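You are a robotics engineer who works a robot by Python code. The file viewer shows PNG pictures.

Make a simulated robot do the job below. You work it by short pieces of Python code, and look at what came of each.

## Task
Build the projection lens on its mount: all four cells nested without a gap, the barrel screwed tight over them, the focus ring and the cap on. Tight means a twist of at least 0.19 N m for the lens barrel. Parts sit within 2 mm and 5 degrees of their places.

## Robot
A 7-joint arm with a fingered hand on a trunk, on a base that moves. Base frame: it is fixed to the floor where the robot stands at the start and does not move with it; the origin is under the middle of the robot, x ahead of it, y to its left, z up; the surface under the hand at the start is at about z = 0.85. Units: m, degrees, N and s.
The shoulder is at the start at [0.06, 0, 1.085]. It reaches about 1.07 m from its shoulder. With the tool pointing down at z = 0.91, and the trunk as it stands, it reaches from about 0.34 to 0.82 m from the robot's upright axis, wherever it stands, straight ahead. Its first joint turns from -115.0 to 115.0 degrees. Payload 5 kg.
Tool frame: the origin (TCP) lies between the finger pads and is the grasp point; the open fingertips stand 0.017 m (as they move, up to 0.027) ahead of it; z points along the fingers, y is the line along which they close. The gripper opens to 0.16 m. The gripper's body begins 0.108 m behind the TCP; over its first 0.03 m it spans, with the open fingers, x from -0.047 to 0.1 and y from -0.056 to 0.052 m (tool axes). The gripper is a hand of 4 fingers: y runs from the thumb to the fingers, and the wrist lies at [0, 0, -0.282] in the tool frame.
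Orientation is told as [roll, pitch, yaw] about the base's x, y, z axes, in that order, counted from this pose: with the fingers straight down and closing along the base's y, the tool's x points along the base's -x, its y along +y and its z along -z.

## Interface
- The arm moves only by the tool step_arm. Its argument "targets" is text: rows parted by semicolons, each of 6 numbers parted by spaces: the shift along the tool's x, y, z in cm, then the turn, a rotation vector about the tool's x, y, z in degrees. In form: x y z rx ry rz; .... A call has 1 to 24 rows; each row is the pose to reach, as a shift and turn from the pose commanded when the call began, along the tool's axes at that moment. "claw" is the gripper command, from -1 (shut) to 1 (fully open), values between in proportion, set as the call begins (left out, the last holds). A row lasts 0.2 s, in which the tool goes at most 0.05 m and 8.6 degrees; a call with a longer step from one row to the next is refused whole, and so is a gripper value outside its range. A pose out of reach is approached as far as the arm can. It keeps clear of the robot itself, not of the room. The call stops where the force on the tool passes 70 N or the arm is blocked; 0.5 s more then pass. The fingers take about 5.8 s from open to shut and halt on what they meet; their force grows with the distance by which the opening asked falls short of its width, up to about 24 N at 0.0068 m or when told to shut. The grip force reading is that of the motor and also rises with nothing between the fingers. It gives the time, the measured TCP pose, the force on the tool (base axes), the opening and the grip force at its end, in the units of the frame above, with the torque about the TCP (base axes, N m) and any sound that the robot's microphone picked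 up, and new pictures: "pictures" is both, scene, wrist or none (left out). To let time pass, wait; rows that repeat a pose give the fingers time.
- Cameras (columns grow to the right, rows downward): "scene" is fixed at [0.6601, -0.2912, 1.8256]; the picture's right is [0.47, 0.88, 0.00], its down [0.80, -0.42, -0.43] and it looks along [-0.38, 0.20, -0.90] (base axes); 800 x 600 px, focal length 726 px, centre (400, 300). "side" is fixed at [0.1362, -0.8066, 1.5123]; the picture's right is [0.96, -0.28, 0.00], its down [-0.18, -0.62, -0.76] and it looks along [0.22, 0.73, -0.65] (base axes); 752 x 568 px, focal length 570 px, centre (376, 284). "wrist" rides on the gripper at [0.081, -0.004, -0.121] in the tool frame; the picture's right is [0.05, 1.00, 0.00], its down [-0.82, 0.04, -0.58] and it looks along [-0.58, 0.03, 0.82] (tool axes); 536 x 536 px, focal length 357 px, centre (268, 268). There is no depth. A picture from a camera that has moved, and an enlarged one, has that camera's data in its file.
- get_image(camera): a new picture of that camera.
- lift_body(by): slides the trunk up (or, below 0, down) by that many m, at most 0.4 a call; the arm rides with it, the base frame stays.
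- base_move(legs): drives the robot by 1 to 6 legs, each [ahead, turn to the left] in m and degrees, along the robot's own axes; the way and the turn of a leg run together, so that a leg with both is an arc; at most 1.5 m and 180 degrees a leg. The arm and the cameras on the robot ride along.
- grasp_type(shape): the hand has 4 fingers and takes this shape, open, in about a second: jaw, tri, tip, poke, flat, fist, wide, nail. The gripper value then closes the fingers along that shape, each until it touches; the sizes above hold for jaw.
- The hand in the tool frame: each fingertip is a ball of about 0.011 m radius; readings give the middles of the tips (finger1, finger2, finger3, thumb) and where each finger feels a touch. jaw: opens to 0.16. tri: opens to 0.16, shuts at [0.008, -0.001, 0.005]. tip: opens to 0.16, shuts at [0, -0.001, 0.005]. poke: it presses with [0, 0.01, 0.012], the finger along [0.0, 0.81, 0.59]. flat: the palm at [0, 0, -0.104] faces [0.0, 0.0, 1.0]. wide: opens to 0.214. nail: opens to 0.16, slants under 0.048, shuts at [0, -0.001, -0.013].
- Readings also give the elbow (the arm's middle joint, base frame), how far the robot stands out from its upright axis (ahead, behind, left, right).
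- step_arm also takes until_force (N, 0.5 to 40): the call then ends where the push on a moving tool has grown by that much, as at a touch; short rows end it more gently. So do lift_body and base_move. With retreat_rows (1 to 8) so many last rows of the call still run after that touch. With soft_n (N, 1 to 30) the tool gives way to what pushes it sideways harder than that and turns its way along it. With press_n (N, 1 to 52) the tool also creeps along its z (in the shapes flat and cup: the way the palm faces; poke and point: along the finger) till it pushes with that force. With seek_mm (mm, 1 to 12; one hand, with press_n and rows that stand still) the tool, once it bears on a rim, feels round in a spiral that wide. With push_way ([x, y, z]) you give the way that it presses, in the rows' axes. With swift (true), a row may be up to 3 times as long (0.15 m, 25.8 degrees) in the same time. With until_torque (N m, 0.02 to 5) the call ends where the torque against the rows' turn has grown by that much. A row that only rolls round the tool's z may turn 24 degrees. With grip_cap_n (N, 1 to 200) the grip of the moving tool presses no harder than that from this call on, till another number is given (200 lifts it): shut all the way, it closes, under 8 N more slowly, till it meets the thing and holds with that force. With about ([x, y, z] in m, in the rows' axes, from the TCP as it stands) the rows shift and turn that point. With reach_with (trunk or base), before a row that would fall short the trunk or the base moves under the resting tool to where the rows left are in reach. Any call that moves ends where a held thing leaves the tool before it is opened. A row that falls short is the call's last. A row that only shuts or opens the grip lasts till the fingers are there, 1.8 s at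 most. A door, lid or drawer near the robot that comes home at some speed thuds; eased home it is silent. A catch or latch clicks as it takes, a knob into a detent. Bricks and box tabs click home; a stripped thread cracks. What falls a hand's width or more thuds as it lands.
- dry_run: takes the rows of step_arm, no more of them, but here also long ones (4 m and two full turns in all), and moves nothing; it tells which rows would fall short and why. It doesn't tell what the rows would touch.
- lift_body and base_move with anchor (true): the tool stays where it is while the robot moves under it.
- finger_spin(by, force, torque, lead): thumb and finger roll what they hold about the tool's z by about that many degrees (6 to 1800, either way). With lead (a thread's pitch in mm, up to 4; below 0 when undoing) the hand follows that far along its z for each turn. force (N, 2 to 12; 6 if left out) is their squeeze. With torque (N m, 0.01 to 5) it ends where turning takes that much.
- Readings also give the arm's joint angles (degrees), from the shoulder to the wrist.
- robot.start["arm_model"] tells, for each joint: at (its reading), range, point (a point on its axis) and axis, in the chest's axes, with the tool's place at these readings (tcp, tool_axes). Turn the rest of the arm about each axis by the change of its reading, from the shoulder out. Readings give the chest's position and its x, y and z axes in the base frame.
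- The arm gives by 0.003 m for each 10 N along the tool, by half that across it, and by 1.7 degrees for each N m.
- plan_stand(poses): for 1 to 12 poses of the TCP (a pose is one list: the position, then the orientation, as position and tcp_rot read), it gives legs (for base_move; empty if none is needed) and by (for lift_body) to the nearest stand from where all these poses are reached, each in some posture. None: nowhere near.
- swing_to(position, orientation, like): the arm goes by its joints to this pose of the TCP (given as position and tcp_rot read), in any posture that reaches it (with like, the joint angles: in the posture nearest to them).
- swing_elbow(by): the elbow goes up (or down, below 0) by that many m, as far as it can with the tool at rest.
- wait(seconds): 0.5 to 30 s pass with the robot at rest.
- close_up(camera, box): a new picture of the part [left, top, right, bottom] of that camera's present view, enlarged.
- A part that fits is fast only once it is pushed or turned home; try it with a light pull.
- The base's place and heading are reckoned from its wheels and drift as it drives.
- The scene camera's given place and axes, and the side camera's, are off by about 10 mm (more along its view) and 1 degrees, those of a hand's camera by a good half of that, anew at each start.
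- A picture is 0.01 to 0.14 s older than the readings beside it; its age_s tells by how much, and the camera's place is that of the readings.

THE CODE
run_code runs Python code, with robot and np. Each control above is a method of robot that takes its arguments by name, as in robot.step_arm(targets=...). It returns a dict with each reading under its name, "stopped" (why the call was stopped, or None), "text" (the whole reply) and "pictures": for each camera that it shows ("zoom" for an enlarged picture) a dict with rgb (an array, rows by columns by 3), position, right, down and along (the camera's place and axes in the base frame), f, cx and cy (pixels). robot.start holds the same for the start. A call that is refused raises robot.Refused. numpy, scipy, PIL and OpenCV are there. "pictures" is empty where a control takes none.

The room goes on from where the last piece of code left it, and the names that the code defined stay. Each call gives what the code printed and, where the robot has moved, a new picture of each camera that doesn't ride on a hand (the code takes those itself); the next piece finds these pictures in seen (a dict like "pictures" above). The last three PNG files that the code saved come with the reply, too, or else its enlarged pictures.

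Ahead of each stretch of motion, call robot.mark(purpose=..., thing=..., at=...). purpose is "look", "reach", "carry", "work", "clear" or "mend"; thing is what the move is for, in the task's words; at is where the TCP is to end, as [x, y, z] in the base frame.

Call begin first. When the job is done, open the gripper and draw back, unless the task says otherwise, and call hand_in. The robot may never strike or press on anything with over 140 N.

Request:
begin()

```text
The code runs in /workdir/runs/start0.
time_s: 0.0
position: [0.4505, -0.055, 1.1619]
tcp_rot: [0.0, 0.0, 0.0]
contact_force: [0.5, 0.0, 0.2]
moment: [0.02, 0.0, 0.02]
gripper_width: 0.1598
grasp_force: 0.0
shape: jaw
fingertips: [[0.0303, 0.0907, 0.0071], [0.0005, 0.09, 0.0066], [-0.0294, 0.0902, 0.0068], [0.0004, -0.0919, 0.0043]]
joint angles: [-1.7, -5.9, -8.8, 106.0, -29.8, 95.6, -125.8]
elbow: [0.0575, -0.0058, 1.475]
trunk travel left (down, up): [-0.694, 0.296]
robot x, y, heading: [0.0021, -0.0011, -0.1]
stands out: [0.516, 0.302, 0.345, 0.345]
chest position: [-0.0006, 0.0002, 1.0836]
chest axes: [[1.0, 0.0, 0.0], [0.0, 1.0, 0.0], [0.0, 0.0, 1.0]]
at 0 s; pictures: scene, side
```

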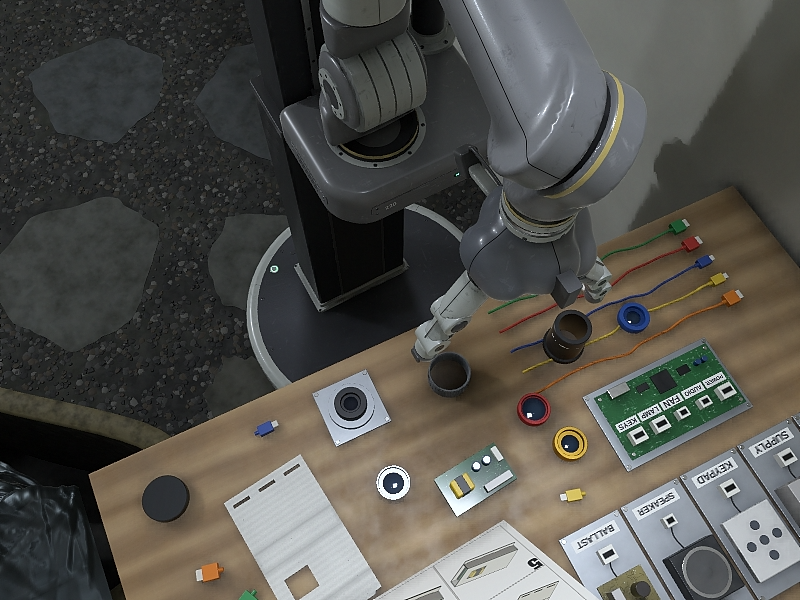

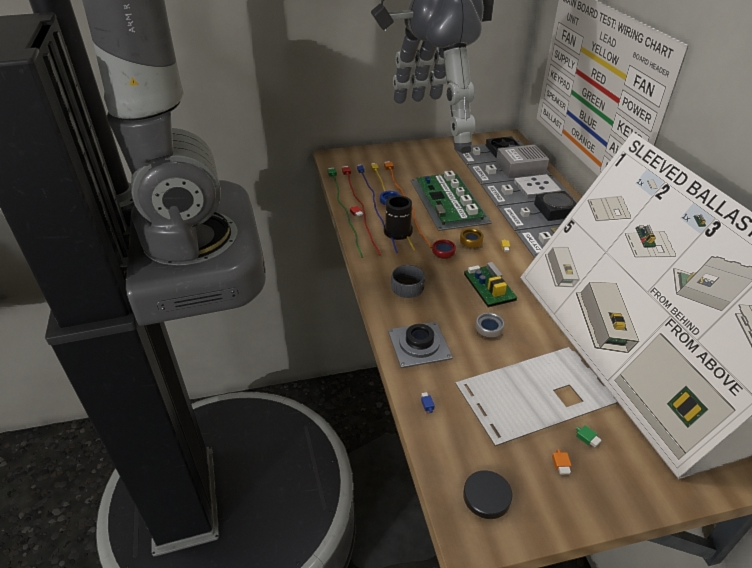

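```python
from PIL import Image
print(robot.start.keys())
print(robot.start['arm_model'])
for k,v in robot.start['pictures'].items():
    print(k,{a:b for a,b in v.items() if a!='rgb'})
def cu(cam,box,name=None):
    r=robot.close_up(camera=cam,box=box)
    p=r['pictures']['zoom']
    if name: Image.fromarray(p['rgb']).save(name)
    return p
a=cu('scene',[300,340,500,520],'a.png')
b=cu('scene',[500,290,680,470],'b.png')
c=cu('side',[360,180,540,380],'c.png')
print(a['rgb'].shape, {x:y for x,y in a.items() if x!='rgb'})
```

```text
dict_keys(['stopped', 'text', 'time_s', 'position', 'tcp_rot', 'contact_force', 'moment', 'gripper_width', 'grasp_force', 'shape', 'fingertips', 'joint angles', 'elbow', 'trunk travel left (down, up)', 'robot x, y, heading', 'stands out', 'chest position', 'chest axes', 'pictures', 'arm_model'])
{'at': [-1.73, -5.88, -8.85, 105.98, -29.82, 95.62, -125.77], 'range': [[-112.0, 112.0], [-18.0, 155.0], [-147.0, 147.0], [2.0, 147.0], [-164.0, 164.0], [-164.0, 164.0], [-172.0, 172.0]], 'point': [[0.06, 0.0, -0.0999], [0.06, 0.0, 0.0001], [0.0481, -0.0004, 0.1155], [0.0594, -0.0062, 0.3889], [0.1891, -0.0225, 0.4056], [0.4503, -0.0542, 0.3584], [0.4504, -0.0542, 0.2884]], 'axis': [[0.0, 0.0, -1.0], [-0.0302, 0.9995, 0.0], [-0.1025, -0.0031, 0.9947], [0.1231, 0.9923, 0.0158], [0.9771, -0.1184, -0.1765], [0.5066, 0.7023, -0.5002], [0.0002, -0.0002, -1.0]], 'slides': [False, False, False, False, False, False, False], 'tcp': [0.4504, -0.0542, 0.0767], 'tool_axes': [[-1.0, 0.0006, -0.0002], [0.0006, 1.0, -0.0002], [0.0002, -0.0002, -1.0]]}
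scene {'position': array([ 0.6601, -0.2912,  1.8256]), 'right': array([0.4683, 0.8836, 0.    ]), 'down': array([ 0.7968, -0.4223, -0.4322]), 'along': array([-0.3819,  0.2024, -0.9018]), 'f': 726.5, 'cx': 400.0, 'cy': 300.0, 'age_s': 0.065}
wrist {'position': array([ 0.3695, -0.0567,  1.2831]), 'right': array([-5.110e-02,  9.987e-01, -1.000e-04]), 'down': array([0.8148, 0.0418, 0.5782]), 'along': array([ 0.5775,  0.0294, -0.8159]), 'f': 356.6, 'cx': 268.0, 'cy': 268.0, 'age_s': 0.041}
side {'position': array([ 0.1362, -0.8066,  1.5123]), 'right': array([ 0.9594, -0.2822,  0.    ]), 'down': array([-0.1822, -0.6193, -0.7637]), 'along': array([ 0.2155,  0.7327, -0.6456]), 'f': 570.3, 'cx': 376.0, 'cy': 284.0, 'age_s': 0.101}
(600, 800, 3) {'position': array([ 0.6601, -0.2912,  1.8256]), 'right': array([0.4683, 0.8836, 0.    ]), 'down': array([ 0.7968, -0.4223, -0.4322]), 'along': array([-0.3819,  0.2024, -0.9018]), 'f': 2421.5, 'cx': 400.0, 'cy': -133.3, 'age_s': 0.065}
at 0 s; pictures: a.png, b.png, c.png
```

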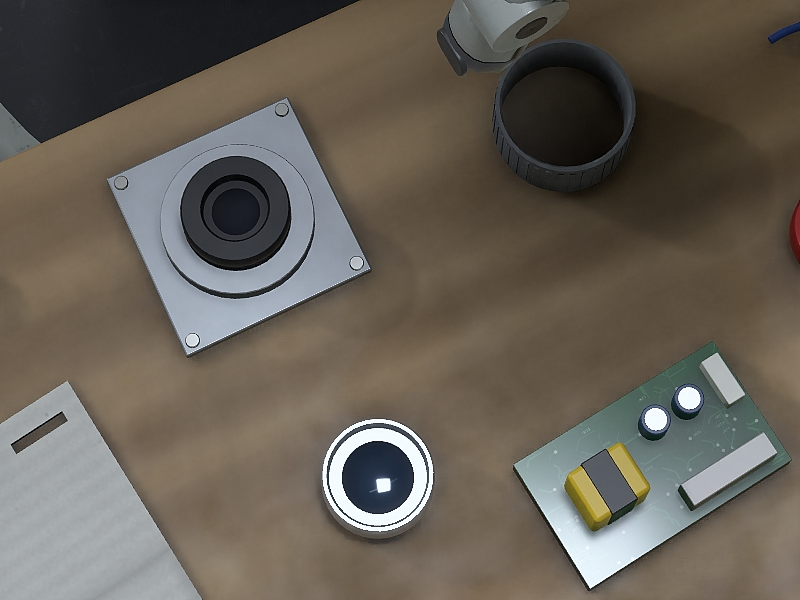

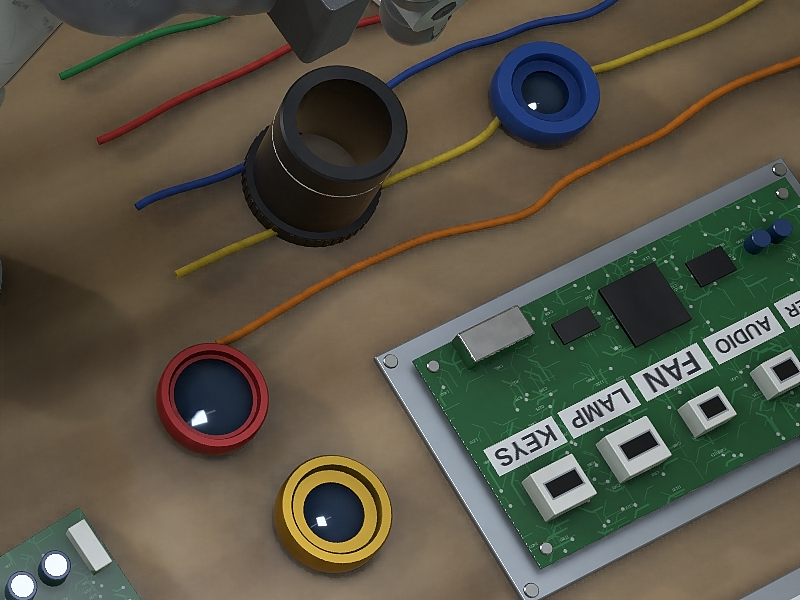

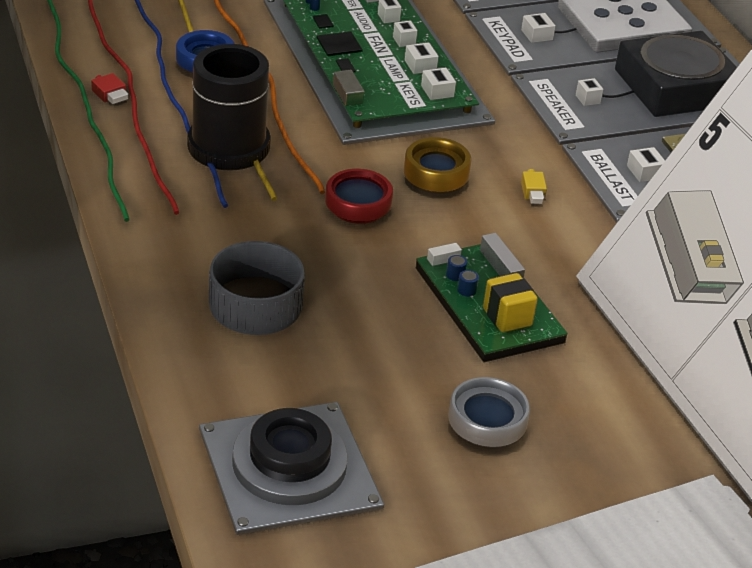

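```python
sc=dict(mount=(350,405),silver=(393,484),red=(534,409),gold=(570,444),blue=(633,319),ring=(449,374),barrel=(568,336),cap=(165,498))
sd=dict(mount=(421,341),silver=(489,325),red=(443,248),gold=(471,238),blue=(389,199),ring=(407,281),barrel=(398,217),cap=(487,494))
Z={}
def tile(cam,d,keys,h,name):
    ims=[]
    for k in keys:
        x,y=d[k]
        p=cu(cam,[x-h*4/3,y-h,x+h*4/3,y+h]); Z[cam,k]=p
        im=p['rgb']; ims.append(im)
    rows=[np.hstack(ims[i:i+2]) for i in range(0,len(ims),2)]
    Image.fromarray(np.vstack(rows)).save(name)
tile('scene',sc,['silver','red','gold','blue'],24,'a.png')
tile('side',sd,['silver','red','gold','blue'],21,'b.png')
Image.fromarray(robot.start['pictures']['wrist']['rgb']).save('c.png')
```

```text
at 0 s; pictures: a.png, b.png, c.png
```

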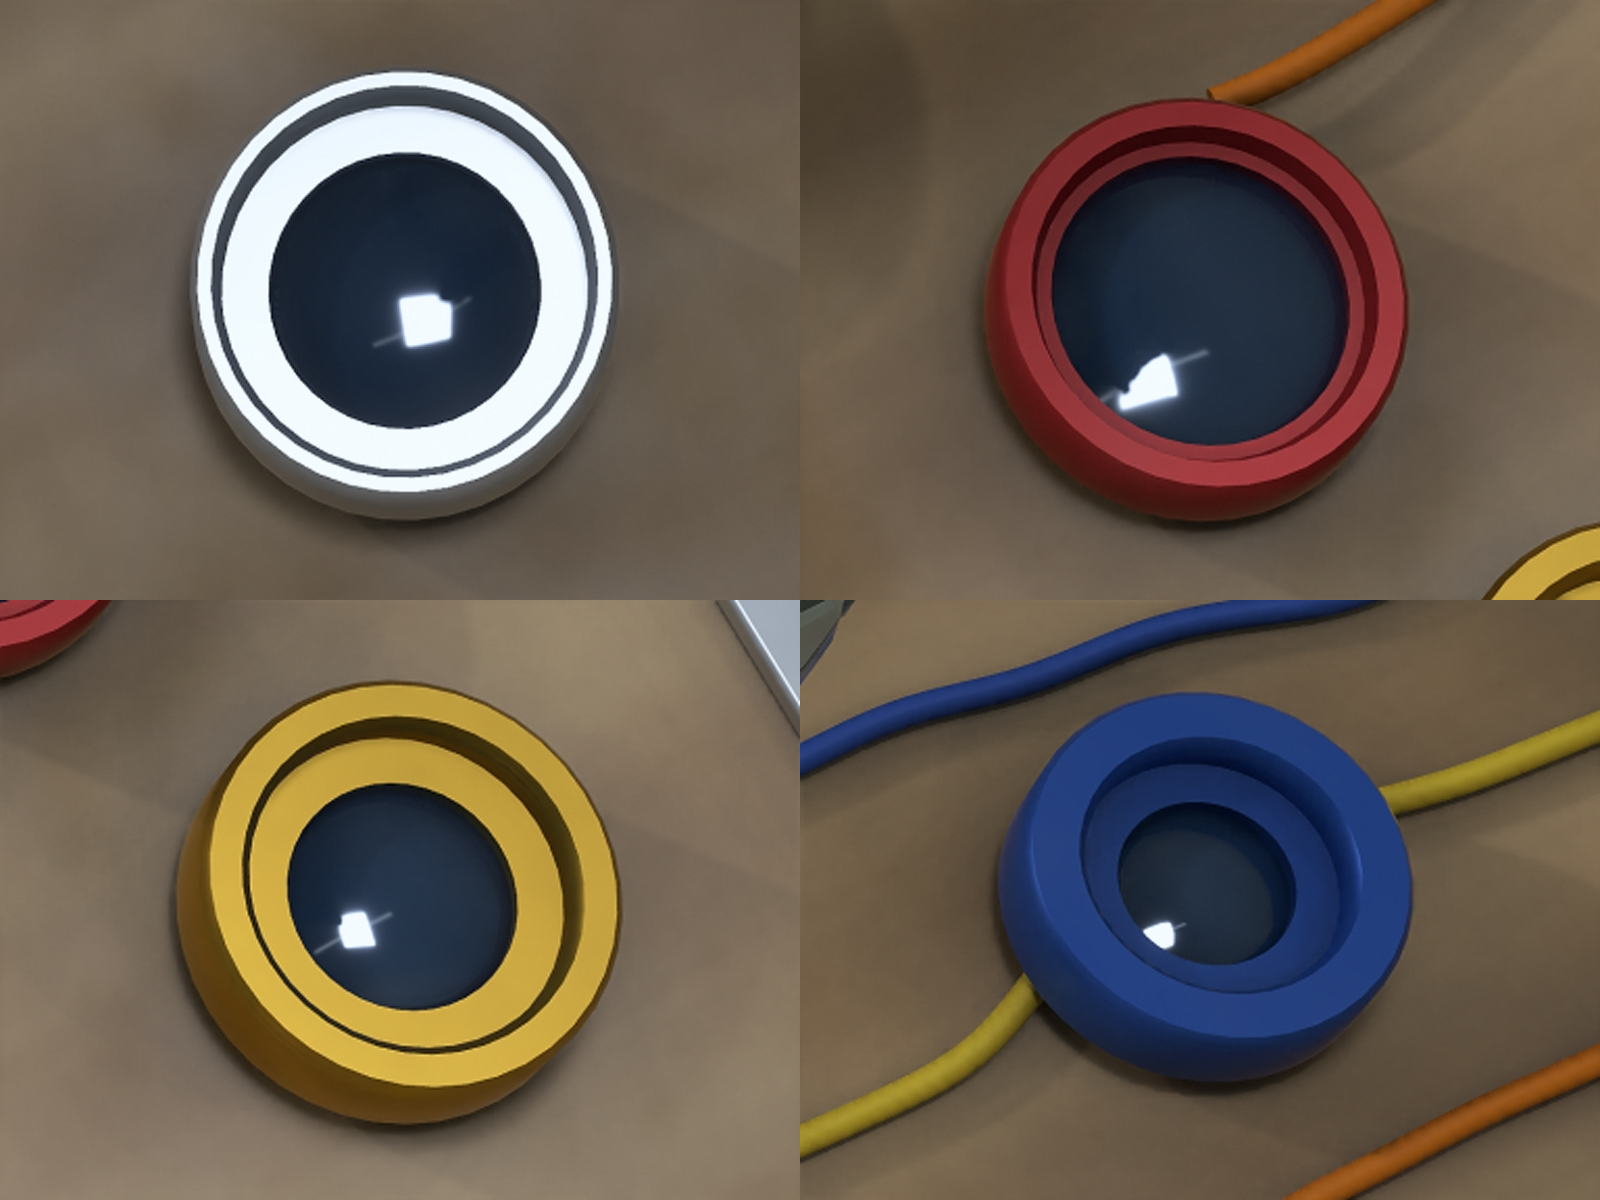

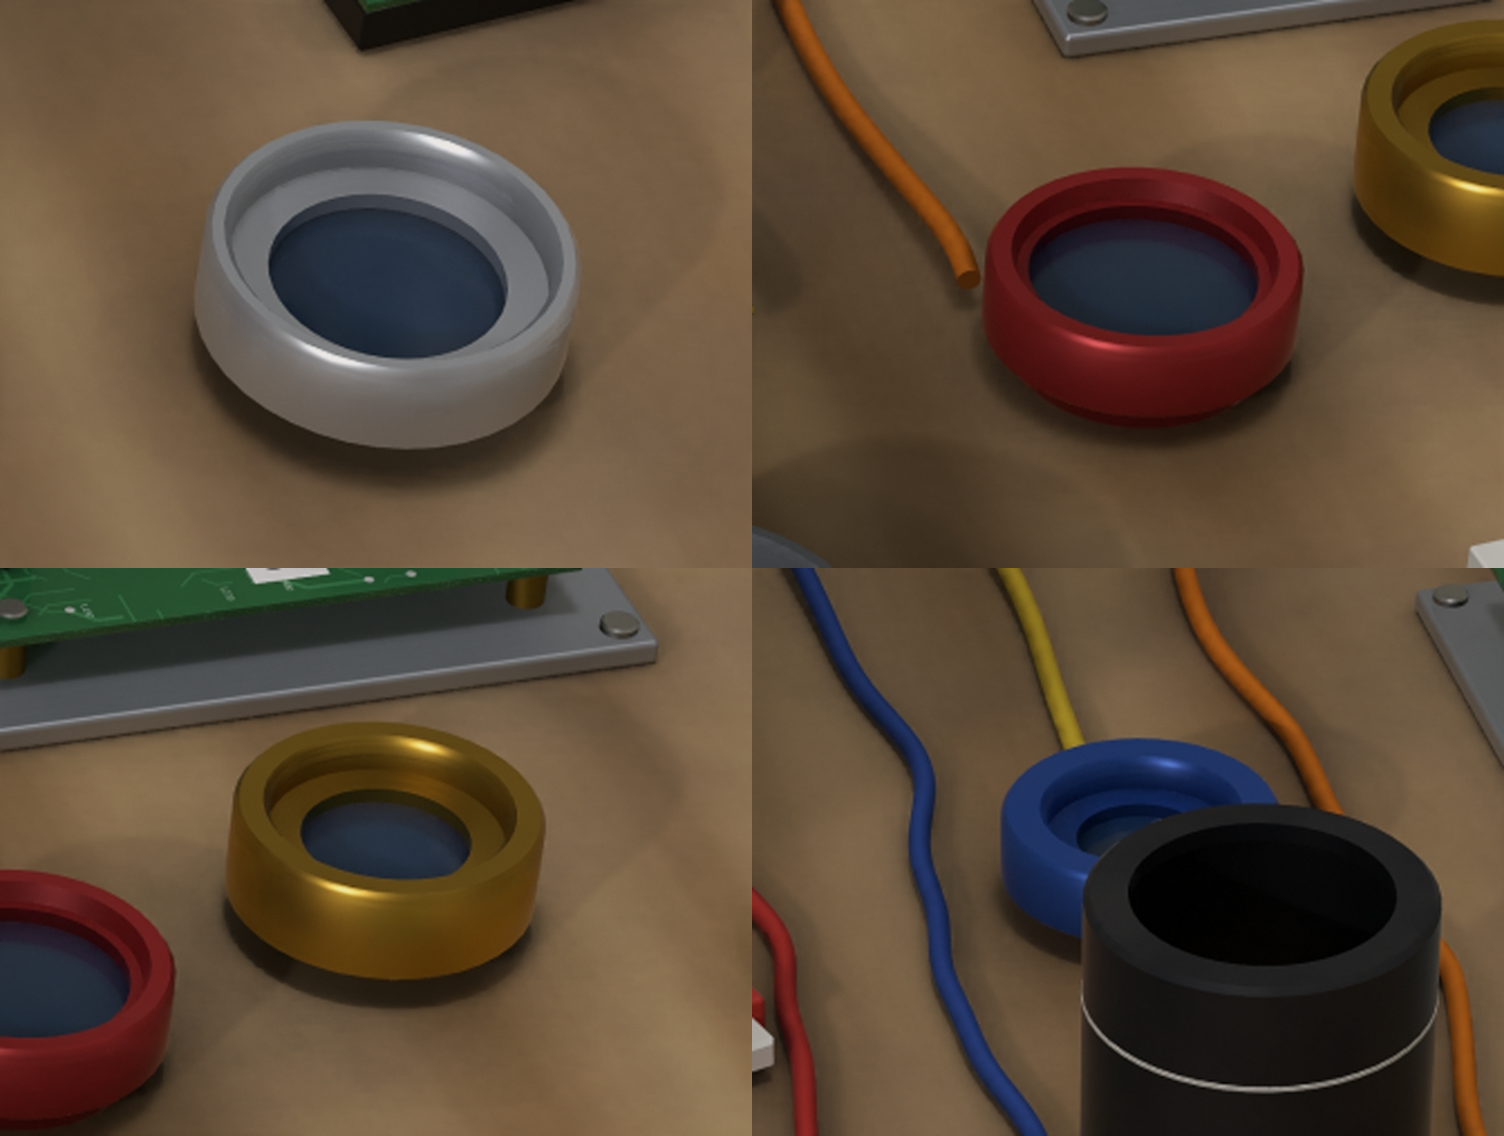

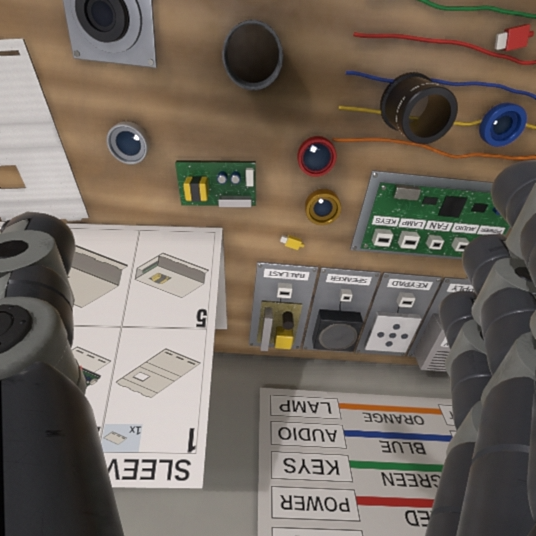

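```python
tile('scene',sc,['mount','barrel','ring','cap'],42,'a.png')
tile('side',sd,['mount','barrel','ring','cap'],34,'b.png')
p=cu('wrist',[250,0,536,286],'c.png')
```

```text
at 0 s; pictures: a.png, b.png, c.png
```

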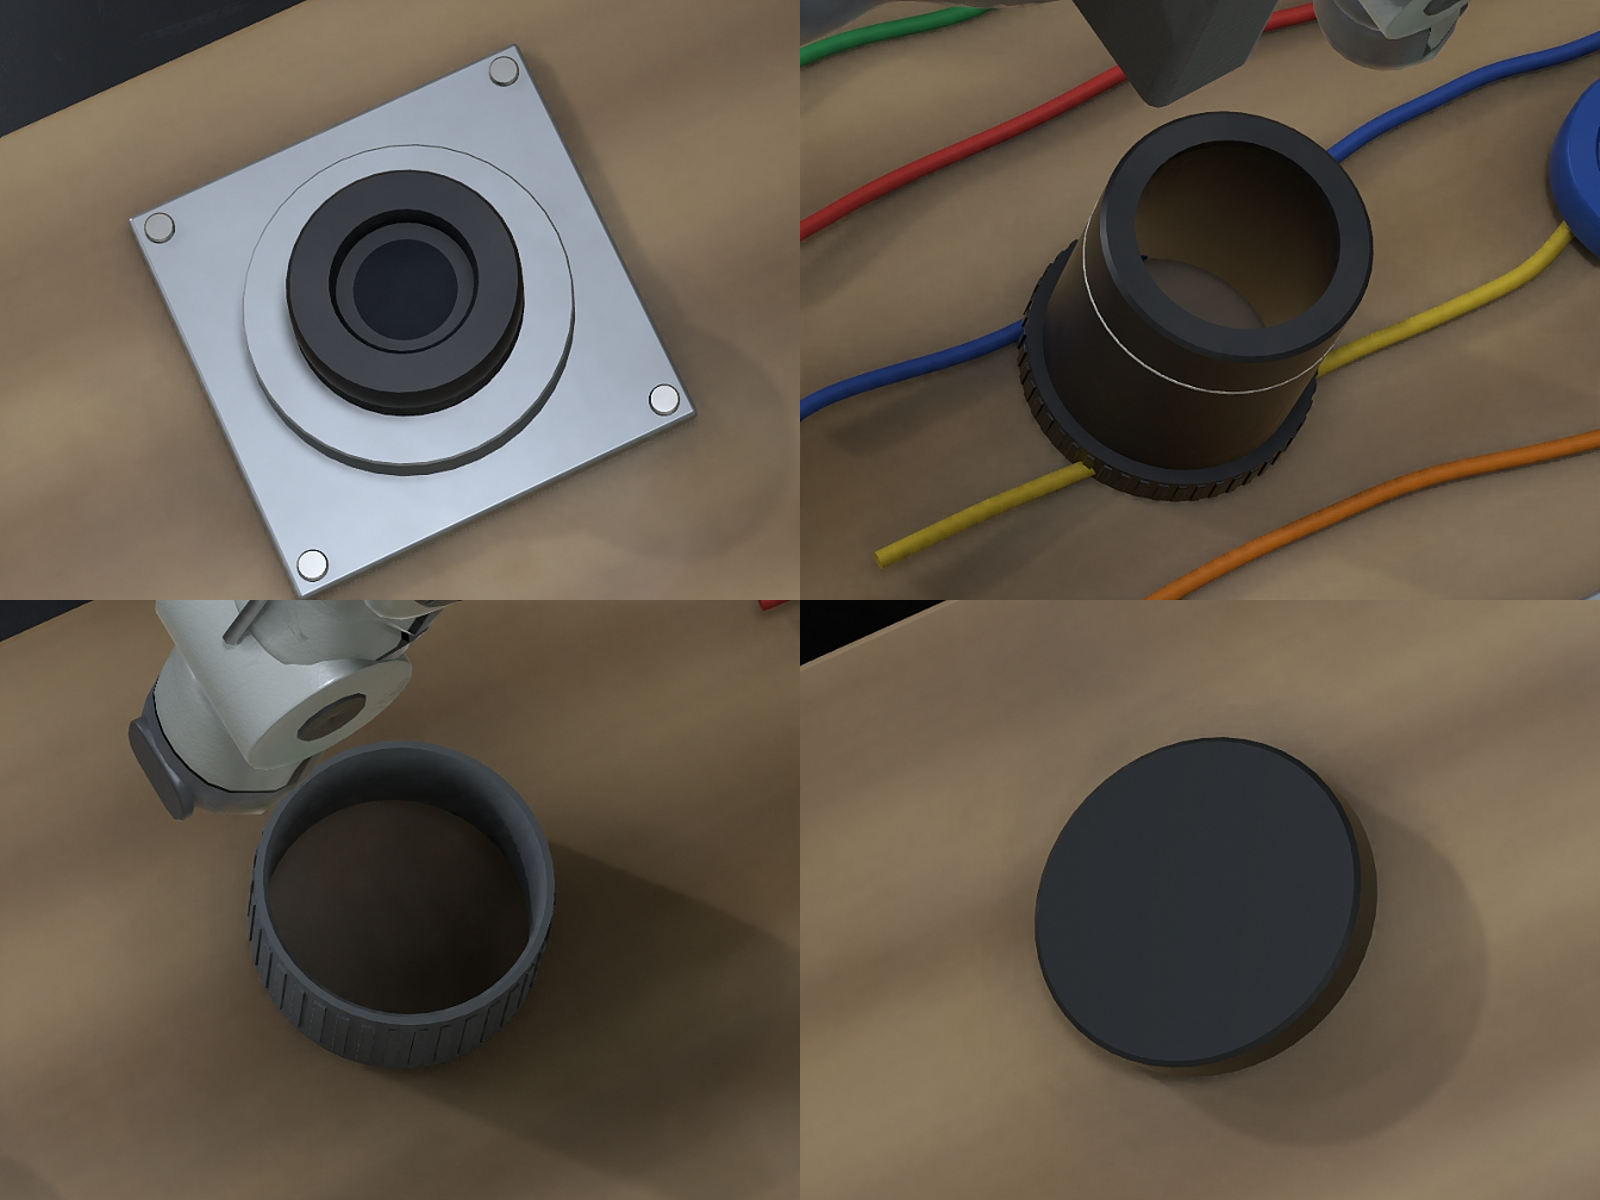

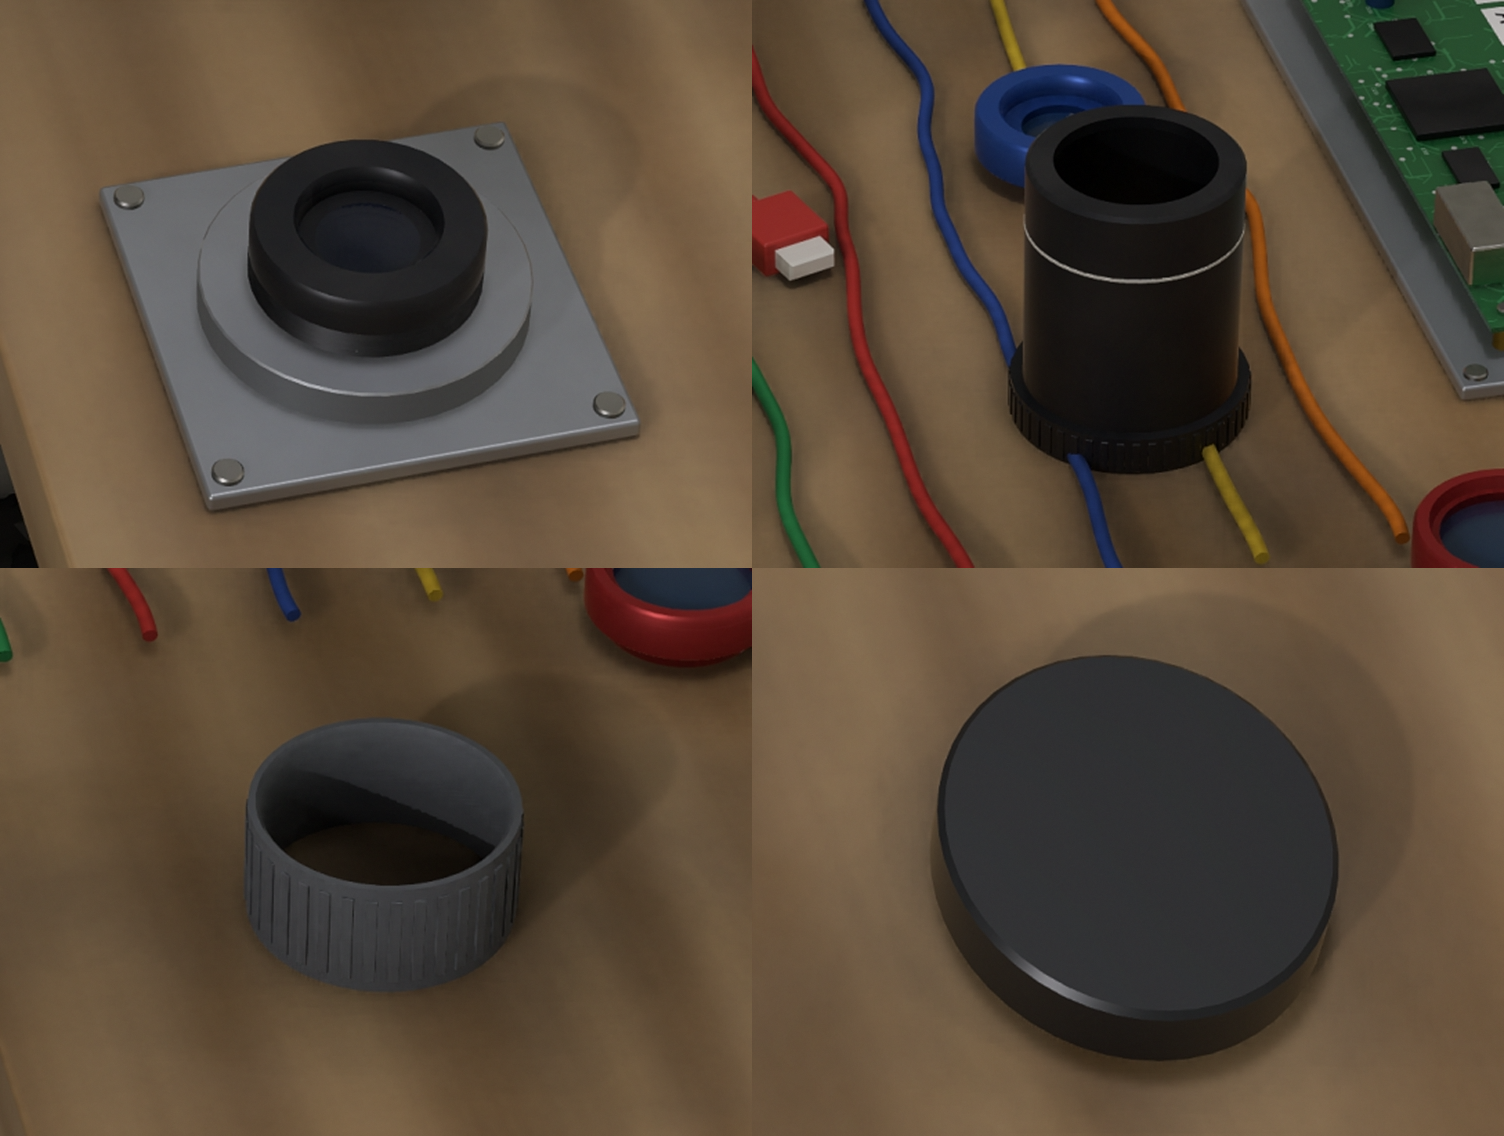

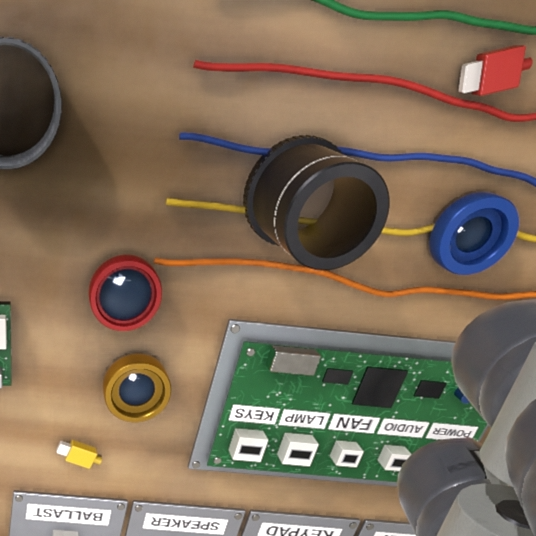

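```python
import cv2
from scipy.optimize import least_squares
from scipy.spatial.transform import Rotation as Rot
from scipy.ndimage import map_coordinates, gaussian_filter
def proj(p,X):
    X=np.atleast_2d(X)-p['position']
    z=X@p['along']
    return np.stack([p['cx']+p['f']*(X@p['right'])/z,p['cy']+p['f']*(X@p['down'])/z],1)
def ray(p,u,v):
    d=p['along']+p['right']*(u-p['cx'])/p['f']+p['down']*(v-p['cy'])/p['f']
    return d/np.linalg.norm(d)
def onz(p,u,v,z):
    d=ray(p,u,v); return p['position']+d*(z-p['position'][2])/d[2]
def tri(obs):
    A=np.zeros((3,3));b=np.zeros(3)
    for p,u,v in obs:
        d=ray(p,u,v);M=np.eye(3)-np.outer(d,d);A+=M;b+=M@p['position']
    X=np.linalg.solve(A,b)
    return X,[np.linalg.norm(np.cross(X-p['position'],ray(p,u,v))) for p,u,v in obs]
np.set_printoptions(precision=4,suppress=True,linewidth=150)
wr=dict(mount=(110,45),silver=(127,143),red=(317,156),gold=(323,207),blue=(491,124),ring=(253,55),barrel=(419,107),board=(400,210))
ims=[]
for k,(x,y) in wr.items():
    p=cu('wrist',[x-45,y-45,x+45,y+45]);Z['w0',k]=p;ims.append(p['rgb'])
Image.fromarray(np.vstack([np.hstack(ims[0:2]),np.hstack(ims[2:4])])).save('a.png')
Image.fromarray(np.vstack([np.hstack(ims[4:6]),np.hstack(ims[6:8])])).save('b.png')
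top_sc=dict(silver=(404,281),red=(406,293),gold=(413,285),blue=(421,265),mount=(404,281),barrel=(438,233),ring=(404,283),cap=(396,300))
top_sd=dict(silver=(394,245),red=(393,257),gold=(389,240),blue=(391,241),mount=(369,219),barrel=(384,160),ring=(385,240),cap=(386,265))
X0={}
for k in top_sc:
    X,e=tri([(Z['scene',k],*top_sc[k]),(Z['side',k],*top_sd[k])]);X0[k]=X;print(k,X,np.array(e))
```

```text
silver [ 0.4928 -0.2152  0.873 ] [0.0106 0.0106]
red [ 0.4964 -0.0018  0.8754] [0.0121 0.0121]
gold [0.5593 0.0143 0.8779] [0.0126 0.0126]
blue [0.4503 0.1953 0.8794] [0.0134 0.0134]
mount [ 0.3727 -0.2163  0.8826] [0.0096 0.0096]
barrel [0.4349 0.0886 0.9296] [0.012 0.012]
ring [ 0.3989 -0.0782  0.8849] [0.0109 0.0109]
cap [ 0.3676 -0.4843  0.865 ] [0.0079 0.0079]
at 0 s; pictures: a.png, b.png
```

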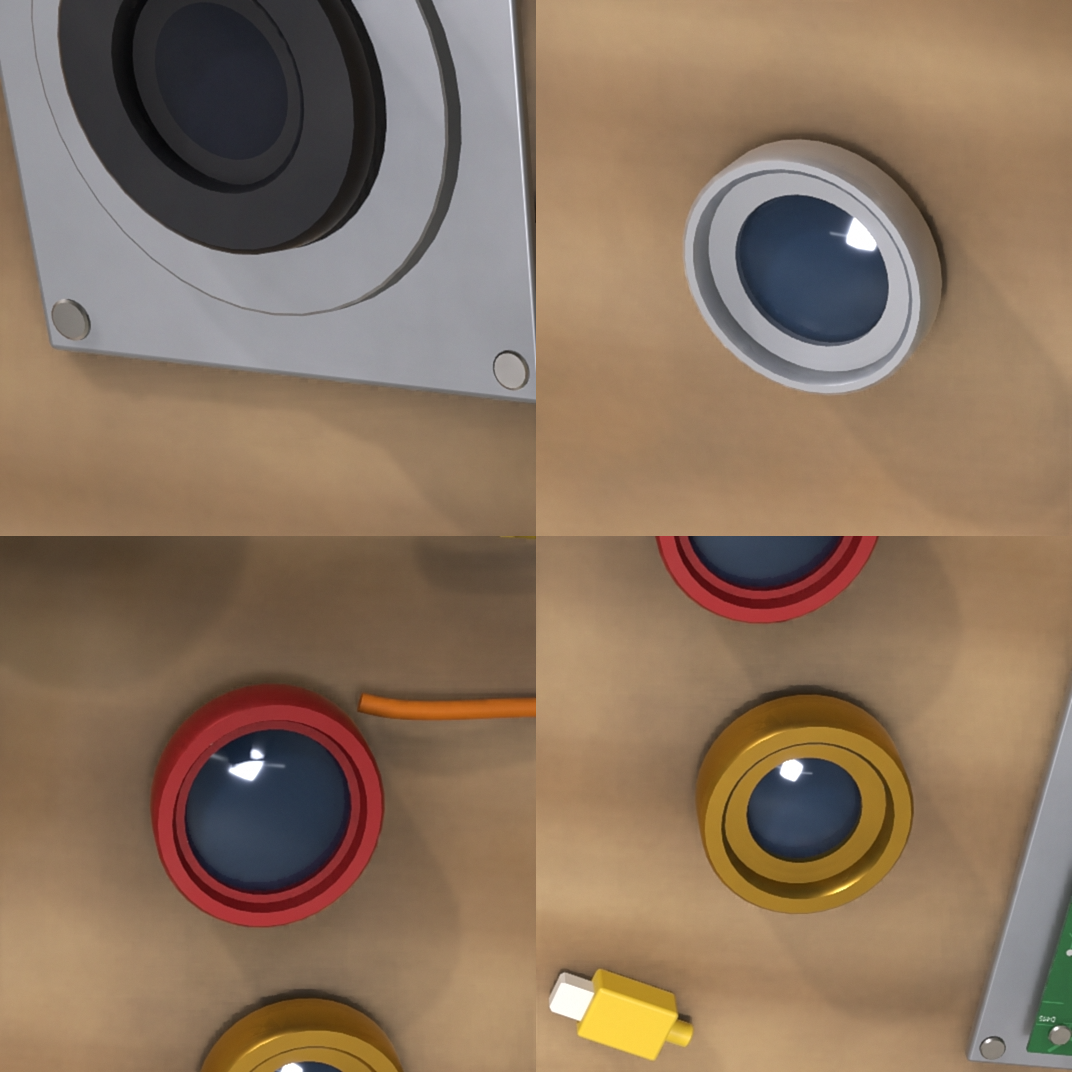

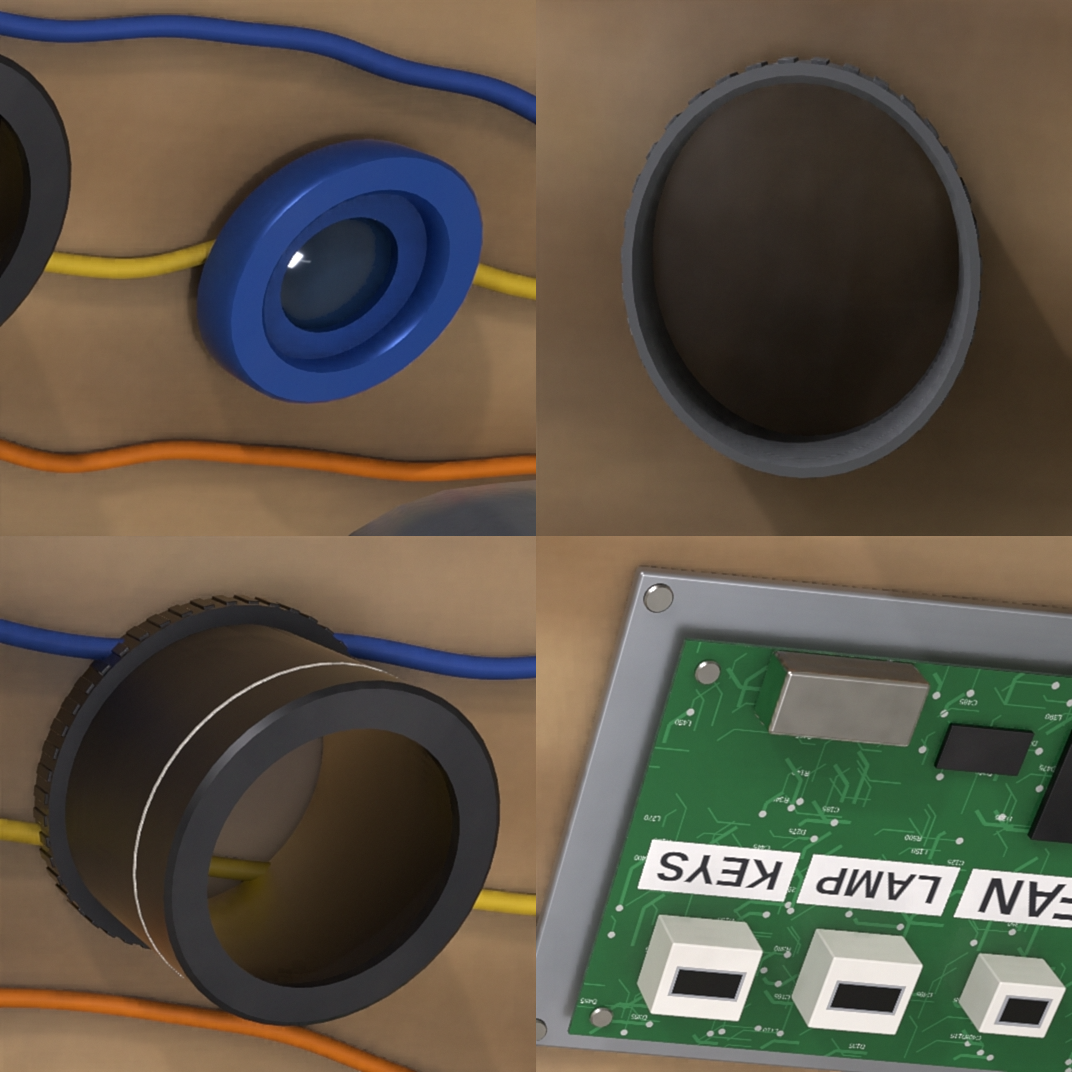

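```python
def circ(c,r,n=120):
    t=np.linspace(0,2*np.pi,n,endpoint=False)
    return np.asarray(c)+r*np.stack([np.cos(t),np.sin(t),0*t],1)
def edges(p,c,r,w,n=120,sig=1.0):
    if '_s' not in p:
        p['_s']=[gaussian_filter(np.sqrt(p['rgb'][...,i].astype(float)+8),sig) for i in range(3)]
    uv=proj(p,circ(c,r,n)); t=np.roll(uv,-1,0)-np.roll(uv,1,0); nr=np.stack([t[:,1],-t[:,0]],1); nr/=np.linalg.norm(nr,axis=1)[:,None]
    s=np.arange(-w,w+.01,.25)
    P=uv[:,None,:]+s[None,:,None]*nr[:,None,:]
    g=0
    for ch in p['_s']:
        v=map_coordinates(ch,[P[...,1]-.5,P[...,0]-.5],order=1,mode='nearest')
        g=g+gaussian_filter(v,(0,2),order=(0,1),mode='nearest')**2
    g=np.sqrt(g)*4
    i=np.argmax(g*(1-.3*(s/w)**2),1)
    H,W=p['rgb'].shape[:2]
    E=P[np.arange(n),i]; G=g[np.arange(n),i]
    ok=(i>0)&(i<len(s)-1)&(E[:,0]>3)&(E[:,0]<W-3)&(E[:,1]>3)&(E[:,1]<H-3)&(G>0.08)
    return E[ok]
def back(p,E,z):
    d=p['along'][None]+np.outer((E[:,0]-p['cx'])/p['f'],p['right'])+np.outer((E[:,1]-p['cy'])/p['f'],p['down'])
    return p['position']+d*((z-p['position'][2])/d[:,2])[:,None]
def fitc(p,c,r,ws=(8,5,3,2.5),fixr=False,mask=None):
    c=np.array(c,float)
    px=np.linalg.norm(c-p['position'])/p['f']
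    for w in ws:
        E=edges(p,c,r,w)
        if mask is not None: E=E[mask(E)]
        B=back(p,E,c[2])[:,:2]
        f=lambda q:(np.linalg.norm(B-q[:2],axis=1)-(r if fixr else q[2]))/px
        s=least_squares(f,[c[0],c[1],r],loss='cauchy',f_scale=max(.7,w/5),x_scale=1e-3)
        c[:2]=s.x[:2]; res=f(s.x)
        if not fixr: r=s.x[2]
    ok=np.abs(res)<1.5
    return c,r,E[ok],ok.sum(),res[ok].std()
def draw(p,cs,pts=None):
    im=p['rgb'].copy()
    for c,r in cs:
        for u,v in proj(p,circ(c,r,60)): cv2.circle(im,(int((u-.5)*16),int((v-.5)*16)),20,(0,255,0),-1,cv2.LINE_AA,4)
    if pts is not None:
        for u,v in pts: cv2.circle(im,(int((u-.5)*16),int((v-.5)*16)),28,(255,0,255),-1,cv2.LINE_AA,4)
    return im
def init_pts(p,pts,z):
    B=back(p,np.array(pts,float),z)[:,:2]
    A=np.c_[2*B,np.ones(len(B))]; q=np.linalg.lstsq(A,(B**2).sum(1),rcond=None)[0]
    return np.array([q[0],q[1],z]),np.sqrt(q[2]+q[0]**2+q[1]**2)
def init_box(p,box,z):
    l,t,rr,b=box
    c=onz(p,(l+rr)/2,(t+b)/2,z)
    def f(q):
        uv=proj(p,circ([q[0],q[1],z],q[2],360)); return np.r_[uv.min(0),uv.max(0)]-box
    s=least_squares(f,[c[0],c[1],.015],x_scale=1e-3); return np.array([s.x[0],s.x[1],z]),s.x[2]
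def sheet(ims,name,n=3,size=None):
    h=max(i.shape[0] for i in ims);w=max(i.shape[1] for i in ims)
    S=np.zeros((h*((len(ims)+n-1)//n),w*min(n,len(ims)),3),np.uint8)
    for k,i in enumerate(ims): S[h*(k//n):h*(k//n)+i.shape[0],w*(k%n):w*(k%n)+i.shape[1]]=i
    im=Image.fromarray(S)
    if size: im=im.resize((size,int(size*S.shape[0]/S.shape[1])),Image.LANCZOS)
    im.save(name)
boxes={('scene','silver'):(212,85,598,478),('scene','red'):(233,125,579,462),('scene','gold'):(243,116,583,454),('scene','blue'):(280,136,562,394),
('scene','mount'):(329,209,479,354),('scene','barrel'):(335,140,540,330),('scene','ring'):(263,150,545,415),('scene','cap'):(237,140,555,461),
('side','silver'):(226,132,562,360),('side','red'):(260,178,527,336),('side','gold'):(263,167,516,312),
('side','mount'):(294,166,445,273),('side','barrel'):(301,116,467,205),('side','ring'):(255,155,515,318),('side','cap'):(193,88,581,443),
('w0','silver'):(157,170,378,385),('w0','red'):(175,183,364,372),('w0','gold'):(181,207,362,361),('w0','blue'):(263,190,449,372),('w0','ring'):(97,82,432,463),('w0','barrel'):(206,193,460,450)}
OBS=[];ims={'scene':[],'side':[],'w0':[]}
for key in list(boxes)+[('w0','mount')]:
    p=Z[key];z=X0[key[1]][2]-.005
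    if key in boxes: c,r=init_box(p,np.array(boxes[key],float),z)
    else: c,r=init_pts(p,[(112,60),(150,158),(236,193),(302,110),(265,5)],z)
    c,r,E,n,sd_=fitc(p,c,r,ws=(4,3,2.5))
    print(key,c,round(r*2000,2),n,round(sd_,2)); OBS.append(dict(cam=key[0],p=p,feat=key[1],E=E))
    ims[key[0]].append(draw(p,[],E))
sheet(ims['scene'],'a.png',3,1800);sheet(ims['side'],'b.png',3,1800);sheet(ims['w0'],'c.png',3)
```

```text
('scene', 'silver') [ 0.4837 -0.2075  0.868 ] 40.37 120 0.25
('scene', 'red') [0.4857 0.0082 0.8704] 37.72 120 0.4
('scene', 'gold') [0.549  0.025  0.8729] 36.27 120 0.35
('scene', 'blue') [0.4379 0.2081 0.8744] 32.32 118 0.42
('scene', 'mount') [ 0.3632 -0.2097  0.8776] 28.46 120 0.17
('scene', 'barrel') [0.4236 0.0992 0.9246] 38.72 120 0.29
('scene', 'ring') [ 0.3877 -0.0695  0.8799] 54.39 106 0.76
('scene', 'cap') [ 0.3598 -0.4798  0.86  ] 57.89 110 0.74
('side', 'silver') [ 0.5022 -0.2192  0.868 ] 40.37 105 0.47
('side', 'red') [ 0.506  -0.0074  0.8704] 37.43 115 0.42
('side', 'gold') [0.5697 0.0086 0.8729] 36.09 107 0.49
('side', 'mount') [ 0.3807 -0.2202  0.8776] 28.34 115 0.28
('side', 'barrel') [0.4436 0.082  0.9246] 38.14 120 0.26
('side', 'ring') [ 0.408  -0.0813  0.8799] 54.38 115 0.42
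('side', 'cap') [ 0.3752 -0.4868  0.86  ] 57.46 107 0.45
('w0', 'silver') [ 0.4991 -0.2122  0.868 ] 41.03 120 0.38
('w0', 'red') [0.5025 0.0075 0.8704] 37.97 120 0.15
('w0', 'gold') [0.5666 0.0237 0.8729] 36.58 117 0.34
('w0', 'blue') [0.4556 0.2085 0.8744] 32.21 118 0.2
('w0', 'ring') [ 0.4035 -0.0709  0.8799] 54.18 118 0.67
('w0', 'barrel') [0.4401 0.1004 0.9246] 38.78 120 0.14
('w0', 'mount') [ 0.3763 -0.2122  0.8776] 28.87 89 0.1
at 0 s; pictures: a.png, b.png, c.png
```

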